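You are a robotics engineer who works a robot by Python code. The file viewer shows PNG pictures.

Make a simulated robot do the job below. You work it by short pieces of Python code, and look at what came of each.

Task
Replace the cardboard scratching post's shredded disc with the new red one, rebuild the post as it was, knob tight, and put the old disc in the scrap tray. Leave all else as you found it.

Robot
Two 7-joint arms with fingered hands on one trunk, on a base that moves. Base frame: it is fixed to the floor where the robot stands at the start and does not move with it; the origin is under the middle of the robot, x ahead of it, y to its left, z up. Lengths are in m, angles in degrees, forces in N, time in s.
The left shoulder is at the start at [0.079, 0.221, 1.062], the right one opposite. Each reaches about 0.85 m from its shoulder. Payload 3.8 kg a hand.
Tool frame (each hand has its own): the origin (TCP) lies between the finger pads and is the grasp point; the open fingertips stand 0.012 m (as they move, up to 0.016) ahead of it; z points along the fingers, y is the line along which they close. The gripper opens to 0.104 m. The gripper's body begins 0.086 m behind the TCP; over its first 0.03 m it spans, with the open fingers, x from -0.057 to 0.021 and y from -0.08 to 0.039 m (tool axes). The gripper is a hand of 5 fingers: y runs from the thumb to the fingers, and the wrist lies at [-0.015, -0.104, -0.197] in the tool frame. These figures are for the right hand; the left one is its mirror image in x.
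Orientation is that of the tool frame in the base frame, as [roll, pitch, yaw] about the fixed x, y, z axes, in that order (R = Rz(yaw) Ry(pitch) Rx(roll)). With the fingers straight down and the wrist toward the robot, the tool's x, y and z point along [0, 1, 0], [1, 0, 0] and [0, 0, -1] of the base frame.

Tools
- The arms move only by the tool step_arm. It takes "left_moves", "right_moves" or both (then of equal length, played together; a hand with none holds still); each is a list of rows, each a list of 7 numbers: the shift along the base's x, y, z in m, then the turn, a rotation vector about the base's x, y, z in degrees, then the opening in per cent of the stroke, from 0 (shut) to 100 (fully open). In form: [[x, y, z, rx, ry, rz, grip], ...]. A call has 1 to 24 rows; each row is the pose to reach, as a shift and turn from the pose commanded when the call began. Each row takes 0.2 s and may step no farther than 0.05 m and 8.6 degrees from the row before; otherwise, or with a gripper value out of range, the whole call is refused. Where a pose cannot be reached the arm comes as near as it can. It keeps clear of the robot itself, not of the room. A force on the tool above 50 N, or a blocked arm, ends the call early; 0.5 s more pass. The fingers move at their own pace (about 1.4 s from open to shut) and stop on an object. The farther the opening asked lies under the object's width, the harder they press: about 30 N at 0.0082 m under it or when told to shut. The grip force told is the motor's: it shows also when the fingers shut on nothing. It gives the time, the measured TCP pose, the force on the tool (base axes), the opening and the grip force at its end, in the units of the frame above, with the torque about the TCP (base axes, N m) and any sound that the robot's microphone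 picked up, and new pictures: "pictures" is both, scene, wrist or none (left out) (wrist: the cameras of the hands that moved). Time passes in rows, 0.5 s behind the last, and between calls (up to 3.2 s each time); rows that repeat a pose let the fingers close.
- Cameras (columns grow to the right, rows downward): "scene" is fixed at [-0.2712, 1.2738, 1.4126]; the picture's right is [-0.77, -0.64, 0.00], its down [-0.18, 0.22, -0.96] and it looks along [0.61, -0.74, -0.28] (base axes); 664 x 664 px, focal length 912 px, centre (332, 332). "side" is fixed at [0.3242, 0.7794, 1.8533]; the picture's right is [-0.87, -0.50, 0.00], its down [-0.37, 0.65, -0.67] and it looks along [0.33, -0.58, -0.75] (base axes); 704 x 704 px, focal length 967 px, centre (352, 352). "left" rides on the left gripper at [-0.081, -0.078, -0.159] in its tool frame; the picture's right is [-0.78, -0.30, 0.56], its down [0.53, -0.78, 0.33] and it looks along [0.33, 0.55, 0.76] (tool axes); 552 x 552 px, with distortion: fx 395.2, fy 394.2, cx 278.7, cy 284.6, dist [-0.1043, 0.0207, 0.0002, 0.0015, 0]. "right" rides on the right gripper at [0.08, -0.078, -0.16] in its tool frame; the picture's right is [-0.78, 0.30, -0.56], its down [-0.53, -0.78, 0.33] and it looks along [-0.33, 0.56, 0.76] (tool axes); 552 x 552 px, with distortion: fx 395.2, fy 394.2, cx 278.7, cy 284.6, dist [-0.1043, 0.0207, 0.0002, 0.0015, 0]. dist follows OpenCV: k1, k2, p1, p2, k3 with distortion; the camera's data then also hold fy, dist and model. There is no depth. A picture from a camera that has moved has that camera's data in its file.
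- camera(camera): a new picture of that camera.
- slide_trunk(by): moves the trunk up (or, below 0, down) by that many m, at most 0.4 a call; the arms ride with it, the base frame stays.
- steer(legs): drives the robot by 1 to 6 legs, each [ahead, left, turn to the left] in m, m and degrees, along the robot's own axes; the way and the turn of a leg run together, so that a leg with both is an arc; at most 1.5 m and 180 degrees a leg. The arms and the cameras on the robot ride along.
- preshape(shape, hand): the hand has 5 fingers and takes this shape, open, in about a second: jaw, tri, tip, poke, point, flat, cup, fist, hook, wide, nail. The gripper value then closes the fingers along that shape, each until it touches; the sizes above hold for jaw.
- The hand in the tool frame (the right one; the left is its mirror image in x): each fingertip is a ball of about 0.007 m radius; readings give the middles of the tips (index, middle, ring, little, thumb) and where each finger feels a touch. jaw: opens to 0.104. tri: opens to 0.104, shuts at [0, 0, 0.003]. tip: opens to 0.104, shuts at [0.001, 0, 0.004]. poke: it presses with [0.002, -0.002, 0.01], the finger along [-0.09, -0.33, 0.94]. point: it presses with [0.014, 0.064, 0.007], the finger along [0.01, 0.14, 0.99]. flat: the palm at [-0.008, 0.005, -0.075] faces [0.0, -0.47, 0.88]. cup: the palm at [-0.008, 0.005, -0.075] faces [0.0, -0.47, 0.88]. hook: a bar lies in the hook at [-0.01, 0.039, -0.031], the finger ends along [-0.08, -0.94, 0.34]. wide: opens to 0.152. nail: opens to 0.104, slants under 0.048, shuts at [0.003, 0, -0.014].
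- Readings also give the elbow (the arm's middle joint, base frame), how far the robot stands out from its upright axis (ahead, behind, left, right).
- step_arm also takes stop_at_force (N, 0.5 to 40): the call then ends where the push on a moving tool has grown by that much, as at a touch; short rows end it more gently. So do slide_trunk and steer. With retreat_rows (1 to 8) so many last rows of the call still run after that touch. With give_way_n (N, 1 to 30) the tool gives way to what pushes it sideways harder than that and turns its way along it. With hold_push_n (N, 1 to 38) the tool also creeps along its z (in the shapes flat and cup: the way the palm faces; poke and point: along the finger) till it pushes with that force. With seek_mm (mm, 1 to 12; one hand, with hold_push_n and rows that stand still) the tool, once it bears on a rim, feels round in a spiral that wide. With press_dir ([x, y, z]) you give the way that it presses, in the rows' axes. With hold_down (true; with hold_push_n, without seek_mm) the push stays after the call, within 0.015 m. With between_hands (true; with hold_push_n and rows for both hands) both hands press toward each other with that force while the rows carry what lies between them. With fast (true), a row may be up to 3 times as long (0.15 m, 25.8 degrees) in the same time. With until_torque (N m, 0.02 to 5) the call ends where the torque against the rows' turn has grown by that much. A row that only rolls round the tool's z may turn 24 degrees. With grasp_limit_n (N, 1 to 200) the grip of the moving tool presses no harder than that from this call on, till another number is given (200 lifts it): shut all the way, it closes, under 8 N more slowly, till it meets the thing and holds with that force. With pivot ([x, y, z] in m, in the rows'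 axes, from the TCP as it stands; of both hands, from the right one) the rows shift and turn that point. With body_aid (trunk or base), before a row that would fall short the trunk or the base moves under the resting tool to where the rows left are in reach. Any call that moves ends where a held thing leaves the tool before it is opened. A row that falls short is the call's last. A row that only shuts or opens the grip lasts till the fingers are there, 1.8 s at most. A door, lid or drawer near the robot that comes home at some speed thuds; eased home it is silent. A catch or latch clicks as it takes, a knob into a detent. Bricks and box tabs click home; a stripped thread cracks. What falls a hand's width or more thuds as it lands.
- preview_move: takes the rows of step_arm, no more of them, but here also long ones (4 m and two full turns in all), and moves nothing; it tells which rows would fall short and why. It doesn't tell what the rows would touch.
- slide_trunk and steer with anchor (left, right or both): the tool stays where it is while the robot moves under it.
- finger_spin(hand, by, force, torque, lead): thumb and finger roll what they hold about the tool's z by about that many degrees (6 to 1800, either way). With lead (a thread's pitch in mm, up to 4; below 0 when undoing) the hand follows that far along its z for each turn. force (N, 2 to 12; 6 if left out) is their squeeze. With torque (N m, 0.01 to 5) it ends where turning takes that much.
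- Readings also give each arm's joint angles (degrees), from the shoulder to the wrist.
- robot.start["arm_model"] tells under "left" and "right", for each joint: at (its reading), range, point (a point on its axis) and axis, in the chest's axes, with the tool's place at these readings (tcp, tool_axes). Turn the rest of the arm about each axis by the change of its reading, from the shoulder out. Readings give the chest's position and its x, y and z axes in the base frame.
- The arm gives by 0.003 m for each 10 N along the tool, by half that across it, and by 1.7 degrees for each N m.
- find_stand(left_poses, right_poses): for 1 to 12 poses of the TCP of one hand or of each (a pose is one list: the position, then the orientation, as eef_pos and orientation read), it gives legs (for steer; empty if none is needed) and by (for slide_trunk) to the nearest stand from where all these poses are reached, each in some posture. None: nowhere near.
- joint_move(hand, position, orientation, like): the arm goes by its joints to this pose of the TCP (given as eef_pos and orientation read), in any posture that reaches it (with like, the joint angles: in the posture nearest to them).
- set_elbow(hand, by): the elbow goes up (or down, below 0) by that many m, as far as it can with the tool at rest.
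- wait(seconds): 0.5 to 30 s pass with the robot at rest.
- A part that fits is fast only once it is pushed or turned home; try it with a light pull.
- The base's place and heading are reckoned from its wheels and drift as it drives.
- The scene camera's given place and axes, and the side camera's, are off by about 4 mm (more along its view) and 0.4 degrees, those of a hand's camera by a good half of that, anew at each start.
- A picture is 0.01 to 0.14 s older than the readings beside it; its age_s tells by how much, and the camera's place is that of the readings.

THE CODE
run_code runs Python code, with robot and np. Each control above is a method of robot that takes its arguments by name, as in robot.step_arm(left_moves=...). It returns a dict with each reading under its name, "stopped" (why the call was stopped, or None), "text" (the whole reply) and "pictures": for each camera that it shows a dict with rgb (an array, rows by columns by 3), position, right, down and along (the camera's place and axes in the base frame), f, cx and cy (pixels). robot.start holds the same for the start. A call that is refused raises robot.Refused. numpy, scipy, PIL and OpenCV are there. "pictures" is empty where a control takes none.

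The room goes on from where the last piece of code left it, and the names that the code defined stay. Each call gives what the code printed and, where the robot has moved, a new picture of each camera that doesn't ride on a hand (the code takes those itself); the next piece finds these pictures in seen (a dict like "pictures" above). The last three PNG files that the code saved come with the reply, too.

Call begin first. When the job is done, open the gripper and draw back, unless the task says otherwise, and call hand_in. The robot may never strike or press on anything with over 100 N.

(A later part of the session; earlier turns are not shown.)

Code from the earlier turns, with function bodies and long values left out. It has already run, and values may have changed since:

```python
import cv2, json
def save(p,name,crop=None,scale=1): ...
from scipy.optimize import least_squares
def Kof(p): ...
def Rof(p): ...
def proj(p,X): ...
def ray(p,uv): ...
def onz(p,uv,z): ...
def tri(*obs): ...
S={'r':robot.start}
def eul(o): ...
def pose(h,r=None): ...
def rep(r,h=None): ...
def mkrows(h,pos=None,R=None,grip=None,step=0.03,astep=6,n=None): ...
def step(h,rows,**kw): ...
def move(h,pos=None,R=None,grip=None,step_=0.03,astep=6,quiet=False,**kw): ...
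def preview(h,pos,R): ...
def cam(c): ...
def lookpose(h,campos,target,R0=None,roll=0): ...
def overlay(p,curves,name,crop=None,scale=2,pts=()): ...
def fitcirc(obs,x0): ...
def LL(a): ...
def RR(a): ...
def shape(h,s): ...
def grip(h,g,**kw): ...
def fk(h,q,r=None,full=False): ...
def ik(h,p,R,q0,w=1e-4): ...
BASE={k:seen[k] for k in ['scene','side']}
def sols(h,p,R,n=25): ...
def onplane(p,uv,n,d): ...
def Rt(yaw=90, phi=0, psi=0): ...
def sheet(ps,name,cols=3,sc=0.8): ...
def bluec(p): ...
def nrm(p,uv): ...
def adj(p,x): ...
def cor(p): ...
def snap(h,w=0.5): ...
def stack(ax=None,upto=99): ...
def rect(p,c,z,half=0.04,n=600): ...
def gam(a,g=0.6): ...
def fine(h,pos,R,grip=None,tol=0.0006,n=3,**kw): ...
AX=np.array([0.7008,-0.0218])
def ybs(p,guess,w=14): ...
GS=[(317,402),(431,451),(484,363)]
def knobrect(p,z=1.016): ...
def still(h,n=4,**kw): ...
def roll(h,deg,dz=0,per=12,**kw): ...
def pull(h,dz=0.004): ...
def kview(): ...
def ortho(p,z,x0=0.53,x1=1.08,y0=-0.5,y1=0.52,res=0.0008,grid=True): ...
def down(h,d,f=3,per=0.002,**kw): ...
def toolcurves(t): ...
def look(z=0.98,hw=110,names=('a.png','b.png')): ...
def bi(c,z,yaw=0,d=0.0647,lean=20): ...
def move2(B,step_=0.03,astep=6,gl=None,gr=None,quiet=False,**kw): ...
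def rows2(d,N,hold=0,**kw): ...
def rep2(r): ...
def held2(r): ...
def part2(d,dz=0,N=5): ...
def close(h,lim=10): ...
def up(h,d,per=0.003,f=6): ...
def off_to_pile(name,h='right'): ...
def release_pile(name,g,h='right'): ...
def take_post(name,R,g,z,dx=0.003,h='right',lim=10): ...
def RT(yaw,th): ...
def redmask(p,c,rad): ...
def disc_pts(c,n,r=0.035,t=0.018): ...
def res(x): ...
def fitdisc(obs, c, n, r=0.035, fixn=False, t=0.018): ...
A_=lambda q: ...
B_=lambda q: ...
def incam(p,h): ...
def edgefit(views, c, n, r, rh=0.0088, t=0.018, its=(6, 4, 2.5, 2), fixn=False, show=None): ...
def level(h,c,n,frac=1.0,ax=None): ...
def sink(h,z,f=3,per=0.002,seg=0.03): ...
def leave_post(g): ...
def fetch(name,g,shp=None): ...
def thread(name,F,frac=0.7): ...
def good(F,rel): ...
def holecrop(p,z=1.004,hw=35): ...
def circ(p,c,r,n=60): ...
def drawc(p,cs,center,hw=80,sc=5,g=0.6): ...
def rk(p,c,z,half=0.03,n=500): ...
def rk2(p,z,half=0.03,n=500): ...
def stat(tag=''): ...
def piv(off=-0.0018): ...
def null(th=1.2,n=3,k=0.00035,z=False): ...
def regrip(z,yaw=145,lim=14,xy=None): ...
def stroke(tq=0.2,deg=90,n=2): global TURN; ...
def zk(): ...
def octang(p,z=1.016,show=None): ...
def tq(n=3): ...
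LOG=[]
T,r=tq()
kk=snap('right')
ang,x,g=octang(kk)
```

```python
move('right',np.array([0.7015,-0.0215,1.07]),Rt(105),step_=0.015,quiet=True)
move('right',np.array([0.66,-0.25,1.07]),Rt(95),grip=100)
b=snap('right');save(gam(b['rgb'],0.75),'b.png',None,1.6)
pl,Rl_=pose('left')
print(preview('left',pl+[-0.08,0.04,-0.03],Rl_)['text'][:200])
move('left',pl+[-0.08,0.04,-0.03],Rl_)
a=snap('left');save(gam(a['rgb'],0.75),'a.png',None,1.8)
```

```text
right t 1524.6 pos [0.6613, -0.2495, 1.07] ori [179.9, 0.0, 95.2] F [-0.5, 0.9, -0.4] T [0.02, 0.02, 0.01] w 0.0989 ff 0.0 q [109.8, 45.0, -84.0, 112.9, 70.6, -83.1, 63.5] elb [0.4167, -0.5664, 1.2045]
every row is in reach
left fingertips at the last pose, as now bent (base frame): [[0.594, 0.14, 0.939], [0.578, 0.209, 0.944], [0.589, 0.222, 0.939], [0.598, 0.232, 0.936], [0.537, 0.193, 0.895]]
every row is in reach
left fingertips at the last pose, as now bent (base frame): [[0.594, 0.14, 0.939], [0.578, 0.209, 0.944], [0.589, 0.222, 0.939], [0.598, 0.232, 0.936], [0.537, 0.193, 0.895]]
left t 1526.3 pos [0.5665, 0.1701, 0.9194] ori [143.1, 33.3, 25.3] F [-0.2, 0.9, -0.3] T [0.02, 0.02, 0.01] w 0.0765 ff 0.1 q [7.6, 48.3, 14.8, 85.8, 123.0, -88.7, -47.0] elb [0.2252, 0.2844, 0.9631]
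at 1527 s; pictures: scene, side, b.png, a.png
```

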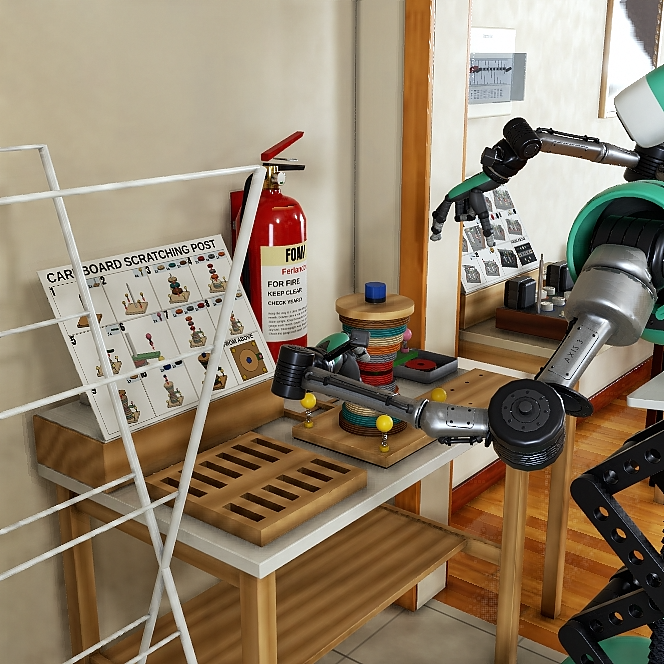

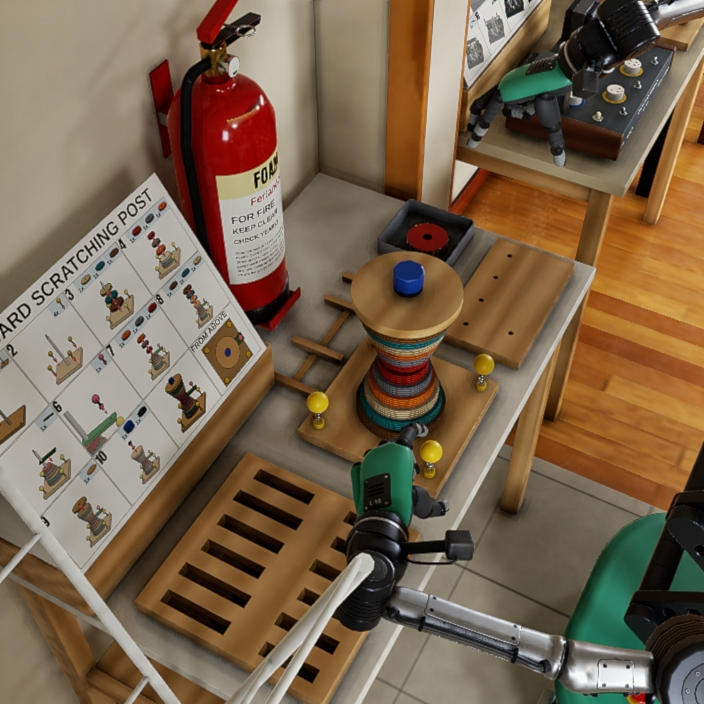

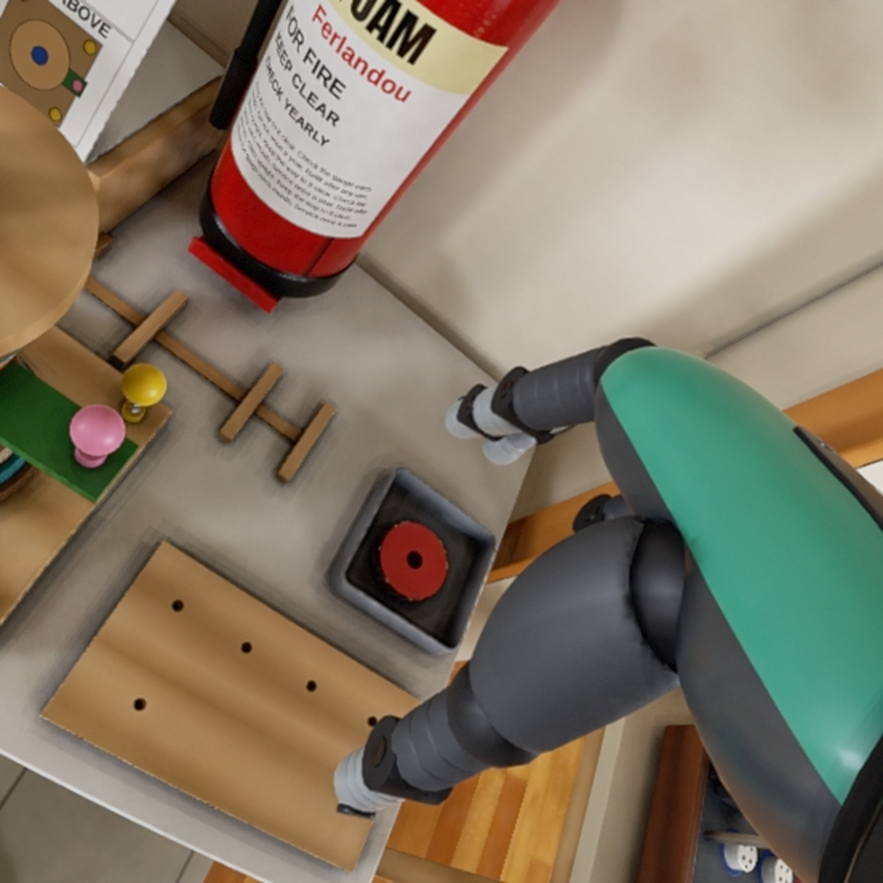

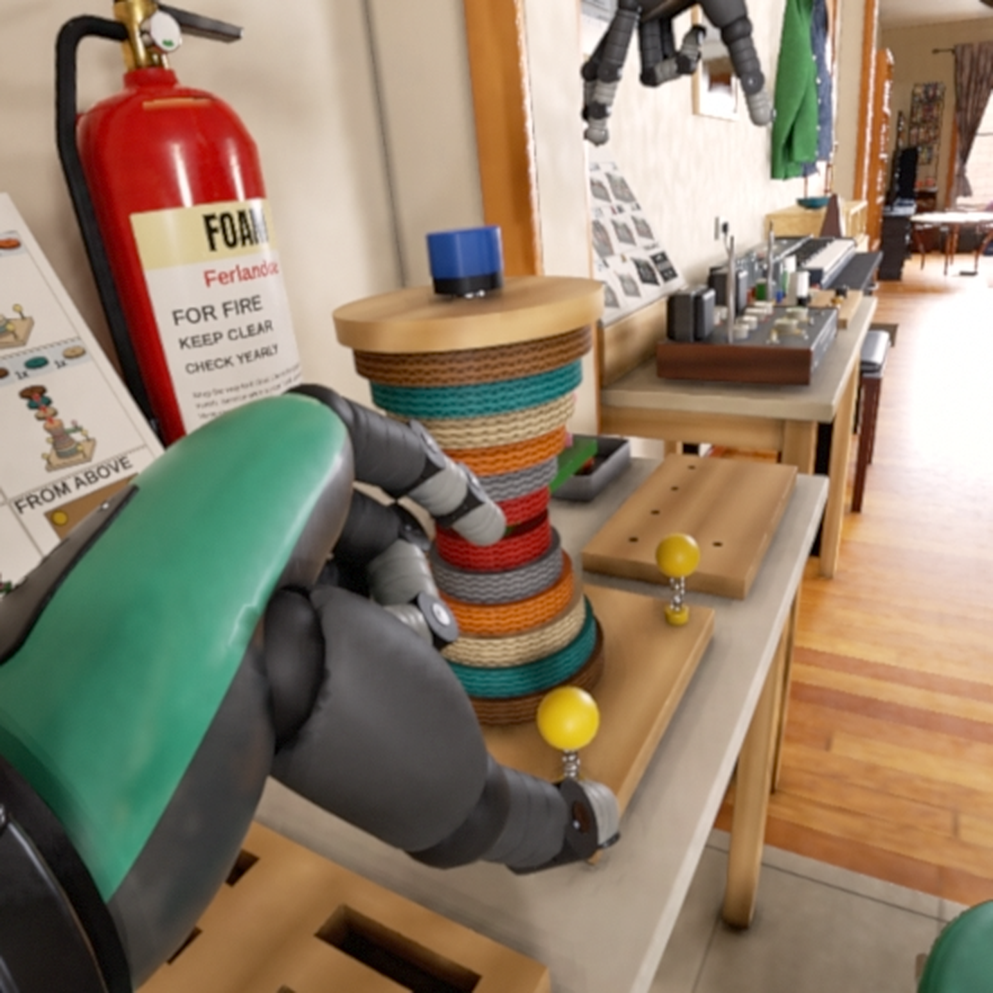

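```python
pl,Rl_=pose('left')
tl=np.array([0.49,0.19,1.06]);tr=np.array([0.54,-0.30,1.08])
print(preview('left',tl,Rl_)['text'][:120]);print(preview('right',tr,Rt(90))['text'][:120])
move('right',tr,Rt(90),grip=100)
move('left',tl,Rl_,grip=100)
S['r']=robot.wait(seconds=3)
sc,sd=cam('scene'),cam('side')
print(type(BASE),BASE.keys() if isinstance(BASE,dict) else len(BASE))
B0=BASE['scene'] if isinstance(BASE,dict) else BASE[0];B1=BASE['side'] if isinstance(BASE,dict) else BASE[1]
def cr(p,b,s): 
    im=p['rgb'] if isinstance(p,dict) else p
    return cv2.resize(im[b[1]:b[3],b[0]:b[2]],None,fx=s,fy=s,interpolation=cv2.INTER_CUBIC)
save(np.hstack([cr(B0,(280,265,480,480),3.6),cr(sc,(280,265,480,480),3.6)]),'a.png')
save(np.hstack([cr(B1,(130,170,610,700),1.5),cr(sd,(130,170,610,700),1.5)]),'b.png')
print(ybs(sd,GS),ybs(B1,GS))
```

```text
every row is in reach
left fingertips at the last pose, as now bent (base frame): [[0.518, 0.16, 1.079], [0.501, 0.229, 1.085], [0.512, 0.242, 1.079], [0.522, 0.252, 1.077], [0.461, 0.213, 1.035]]
every row is in reach
left fingertips at the last pose, as now bent (base frame): [[0.518, 0.16, 1.079], [0.501, 0.229, 
every row is in reach
right fingertips at the last pose, as now bent (base frame): [[0.597, -0.291, 1.077], [0.598, -0.309, 1.076], [0.531, -0.325, 1.136], [0.529, -0.336, 1.142], [0.479, -0.3, 1.078]]
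every row is in reach
right fingertips at the last pose, as now bent (base frame): [[0.597, -0.291, 1.077], [0.598, -0.3
right t 1528.4 pos [0.5383, -0.2999, 1.0807] ori [179.7, 0.1, 89.7] F [0.5, -0.7, -0.2] T [0.0, 0.0, -0.03] w 0.0989 ff 0.1 q [114.2, 62.0, -78.5, 138.9, 78.3, -92.9, 75.8] elb [0.3528, -0.6246, 1.2027]
left t 1530.3 pos [0.4899, 0.1892, 1.0605] ori [143.4, 33.2, 25.7] F [0.4, 0.3, -0.3] T [0.0, 0.03, -0.03] w 0.0939 ff 0.1 q [-6.1, 53.1, 43.1, 104.4, 133.4, -93.6, -26.8] elb [0.1799, 0.3075, 0.9912]
<class 'dict'> dict_keys(['scene', 'side'])
[[np.float64(318.7), np.float64(402.8)], None, [np.float64(485.6), np.float64(365.7)]] [[np.float64(318.5), np.float64(402.9)], [np.float64(432.7), np.float64(453.0)], [np.float64(488.2), np.float64(367.3)]]
at 1534 s; pictures: scene, side, a.png, b.png
```

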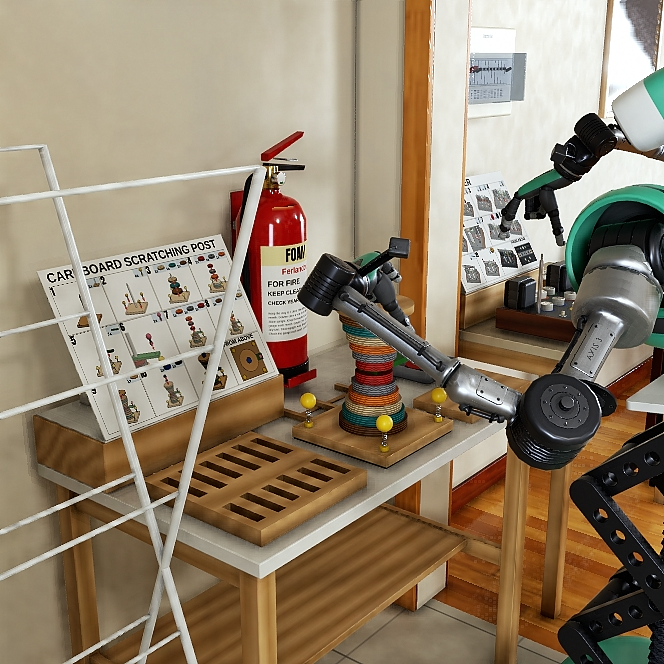

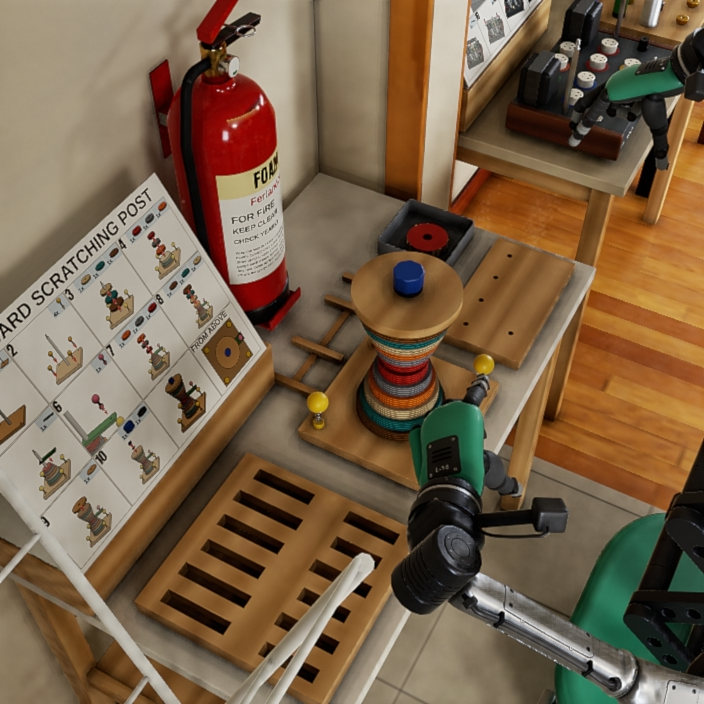

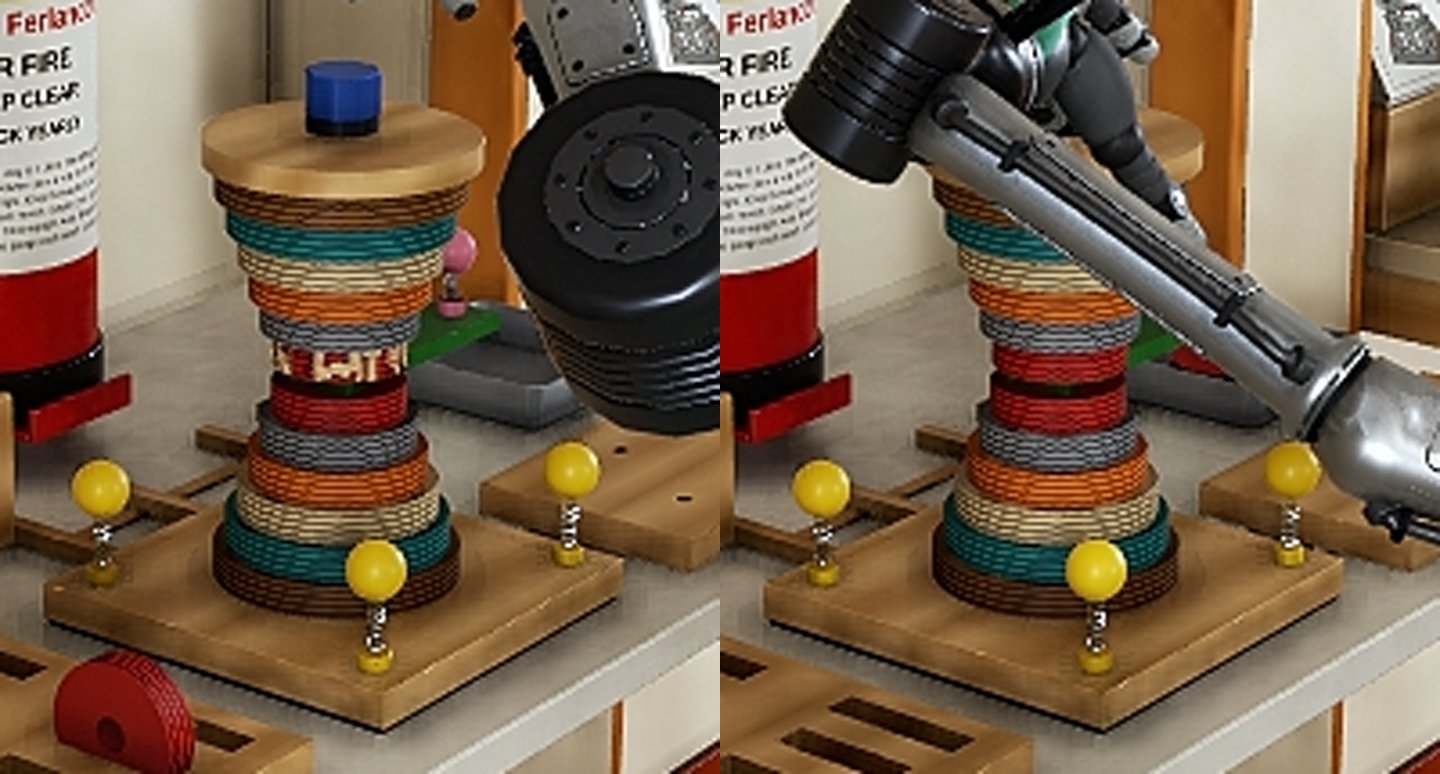

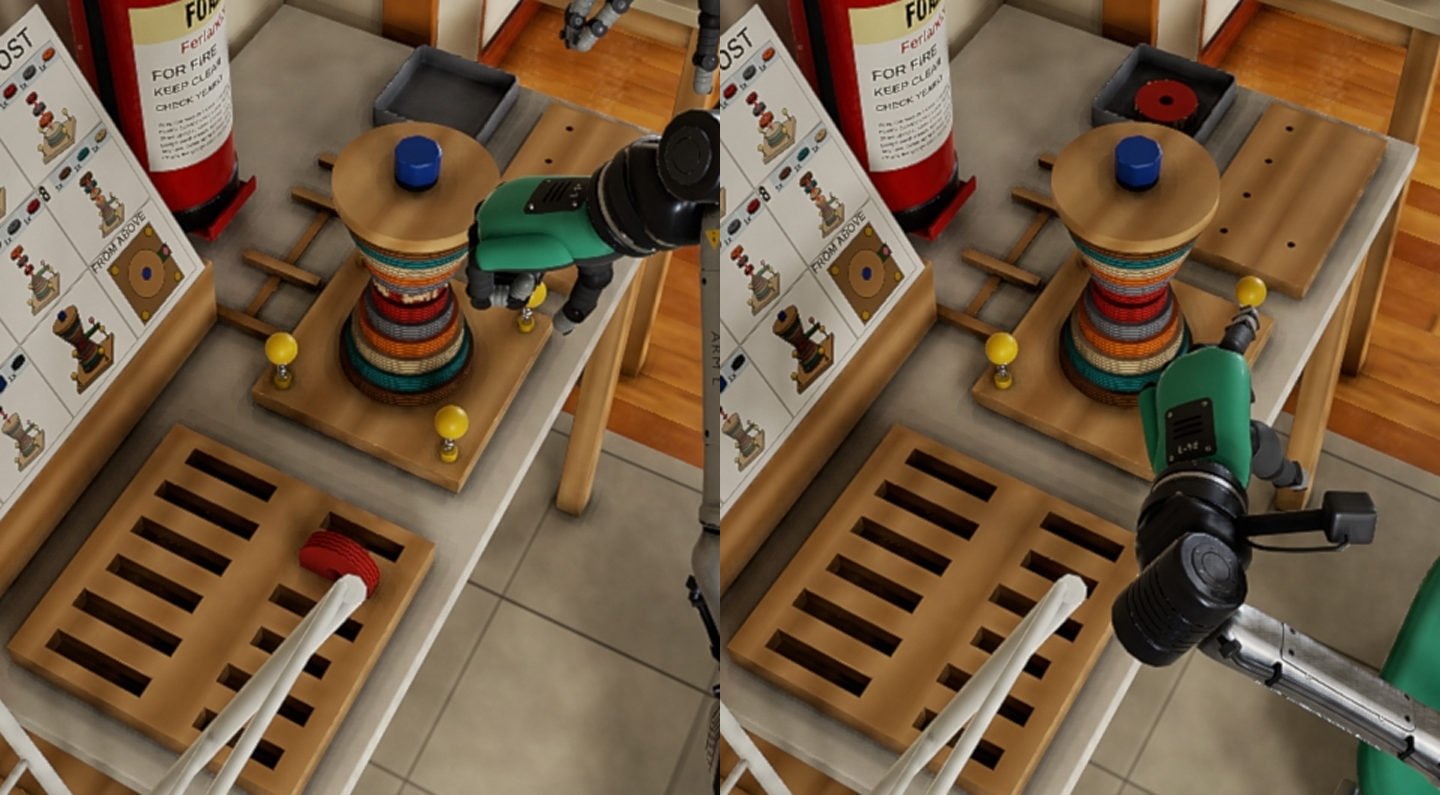

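Request:
hand_in()

```text
Handed in.
```

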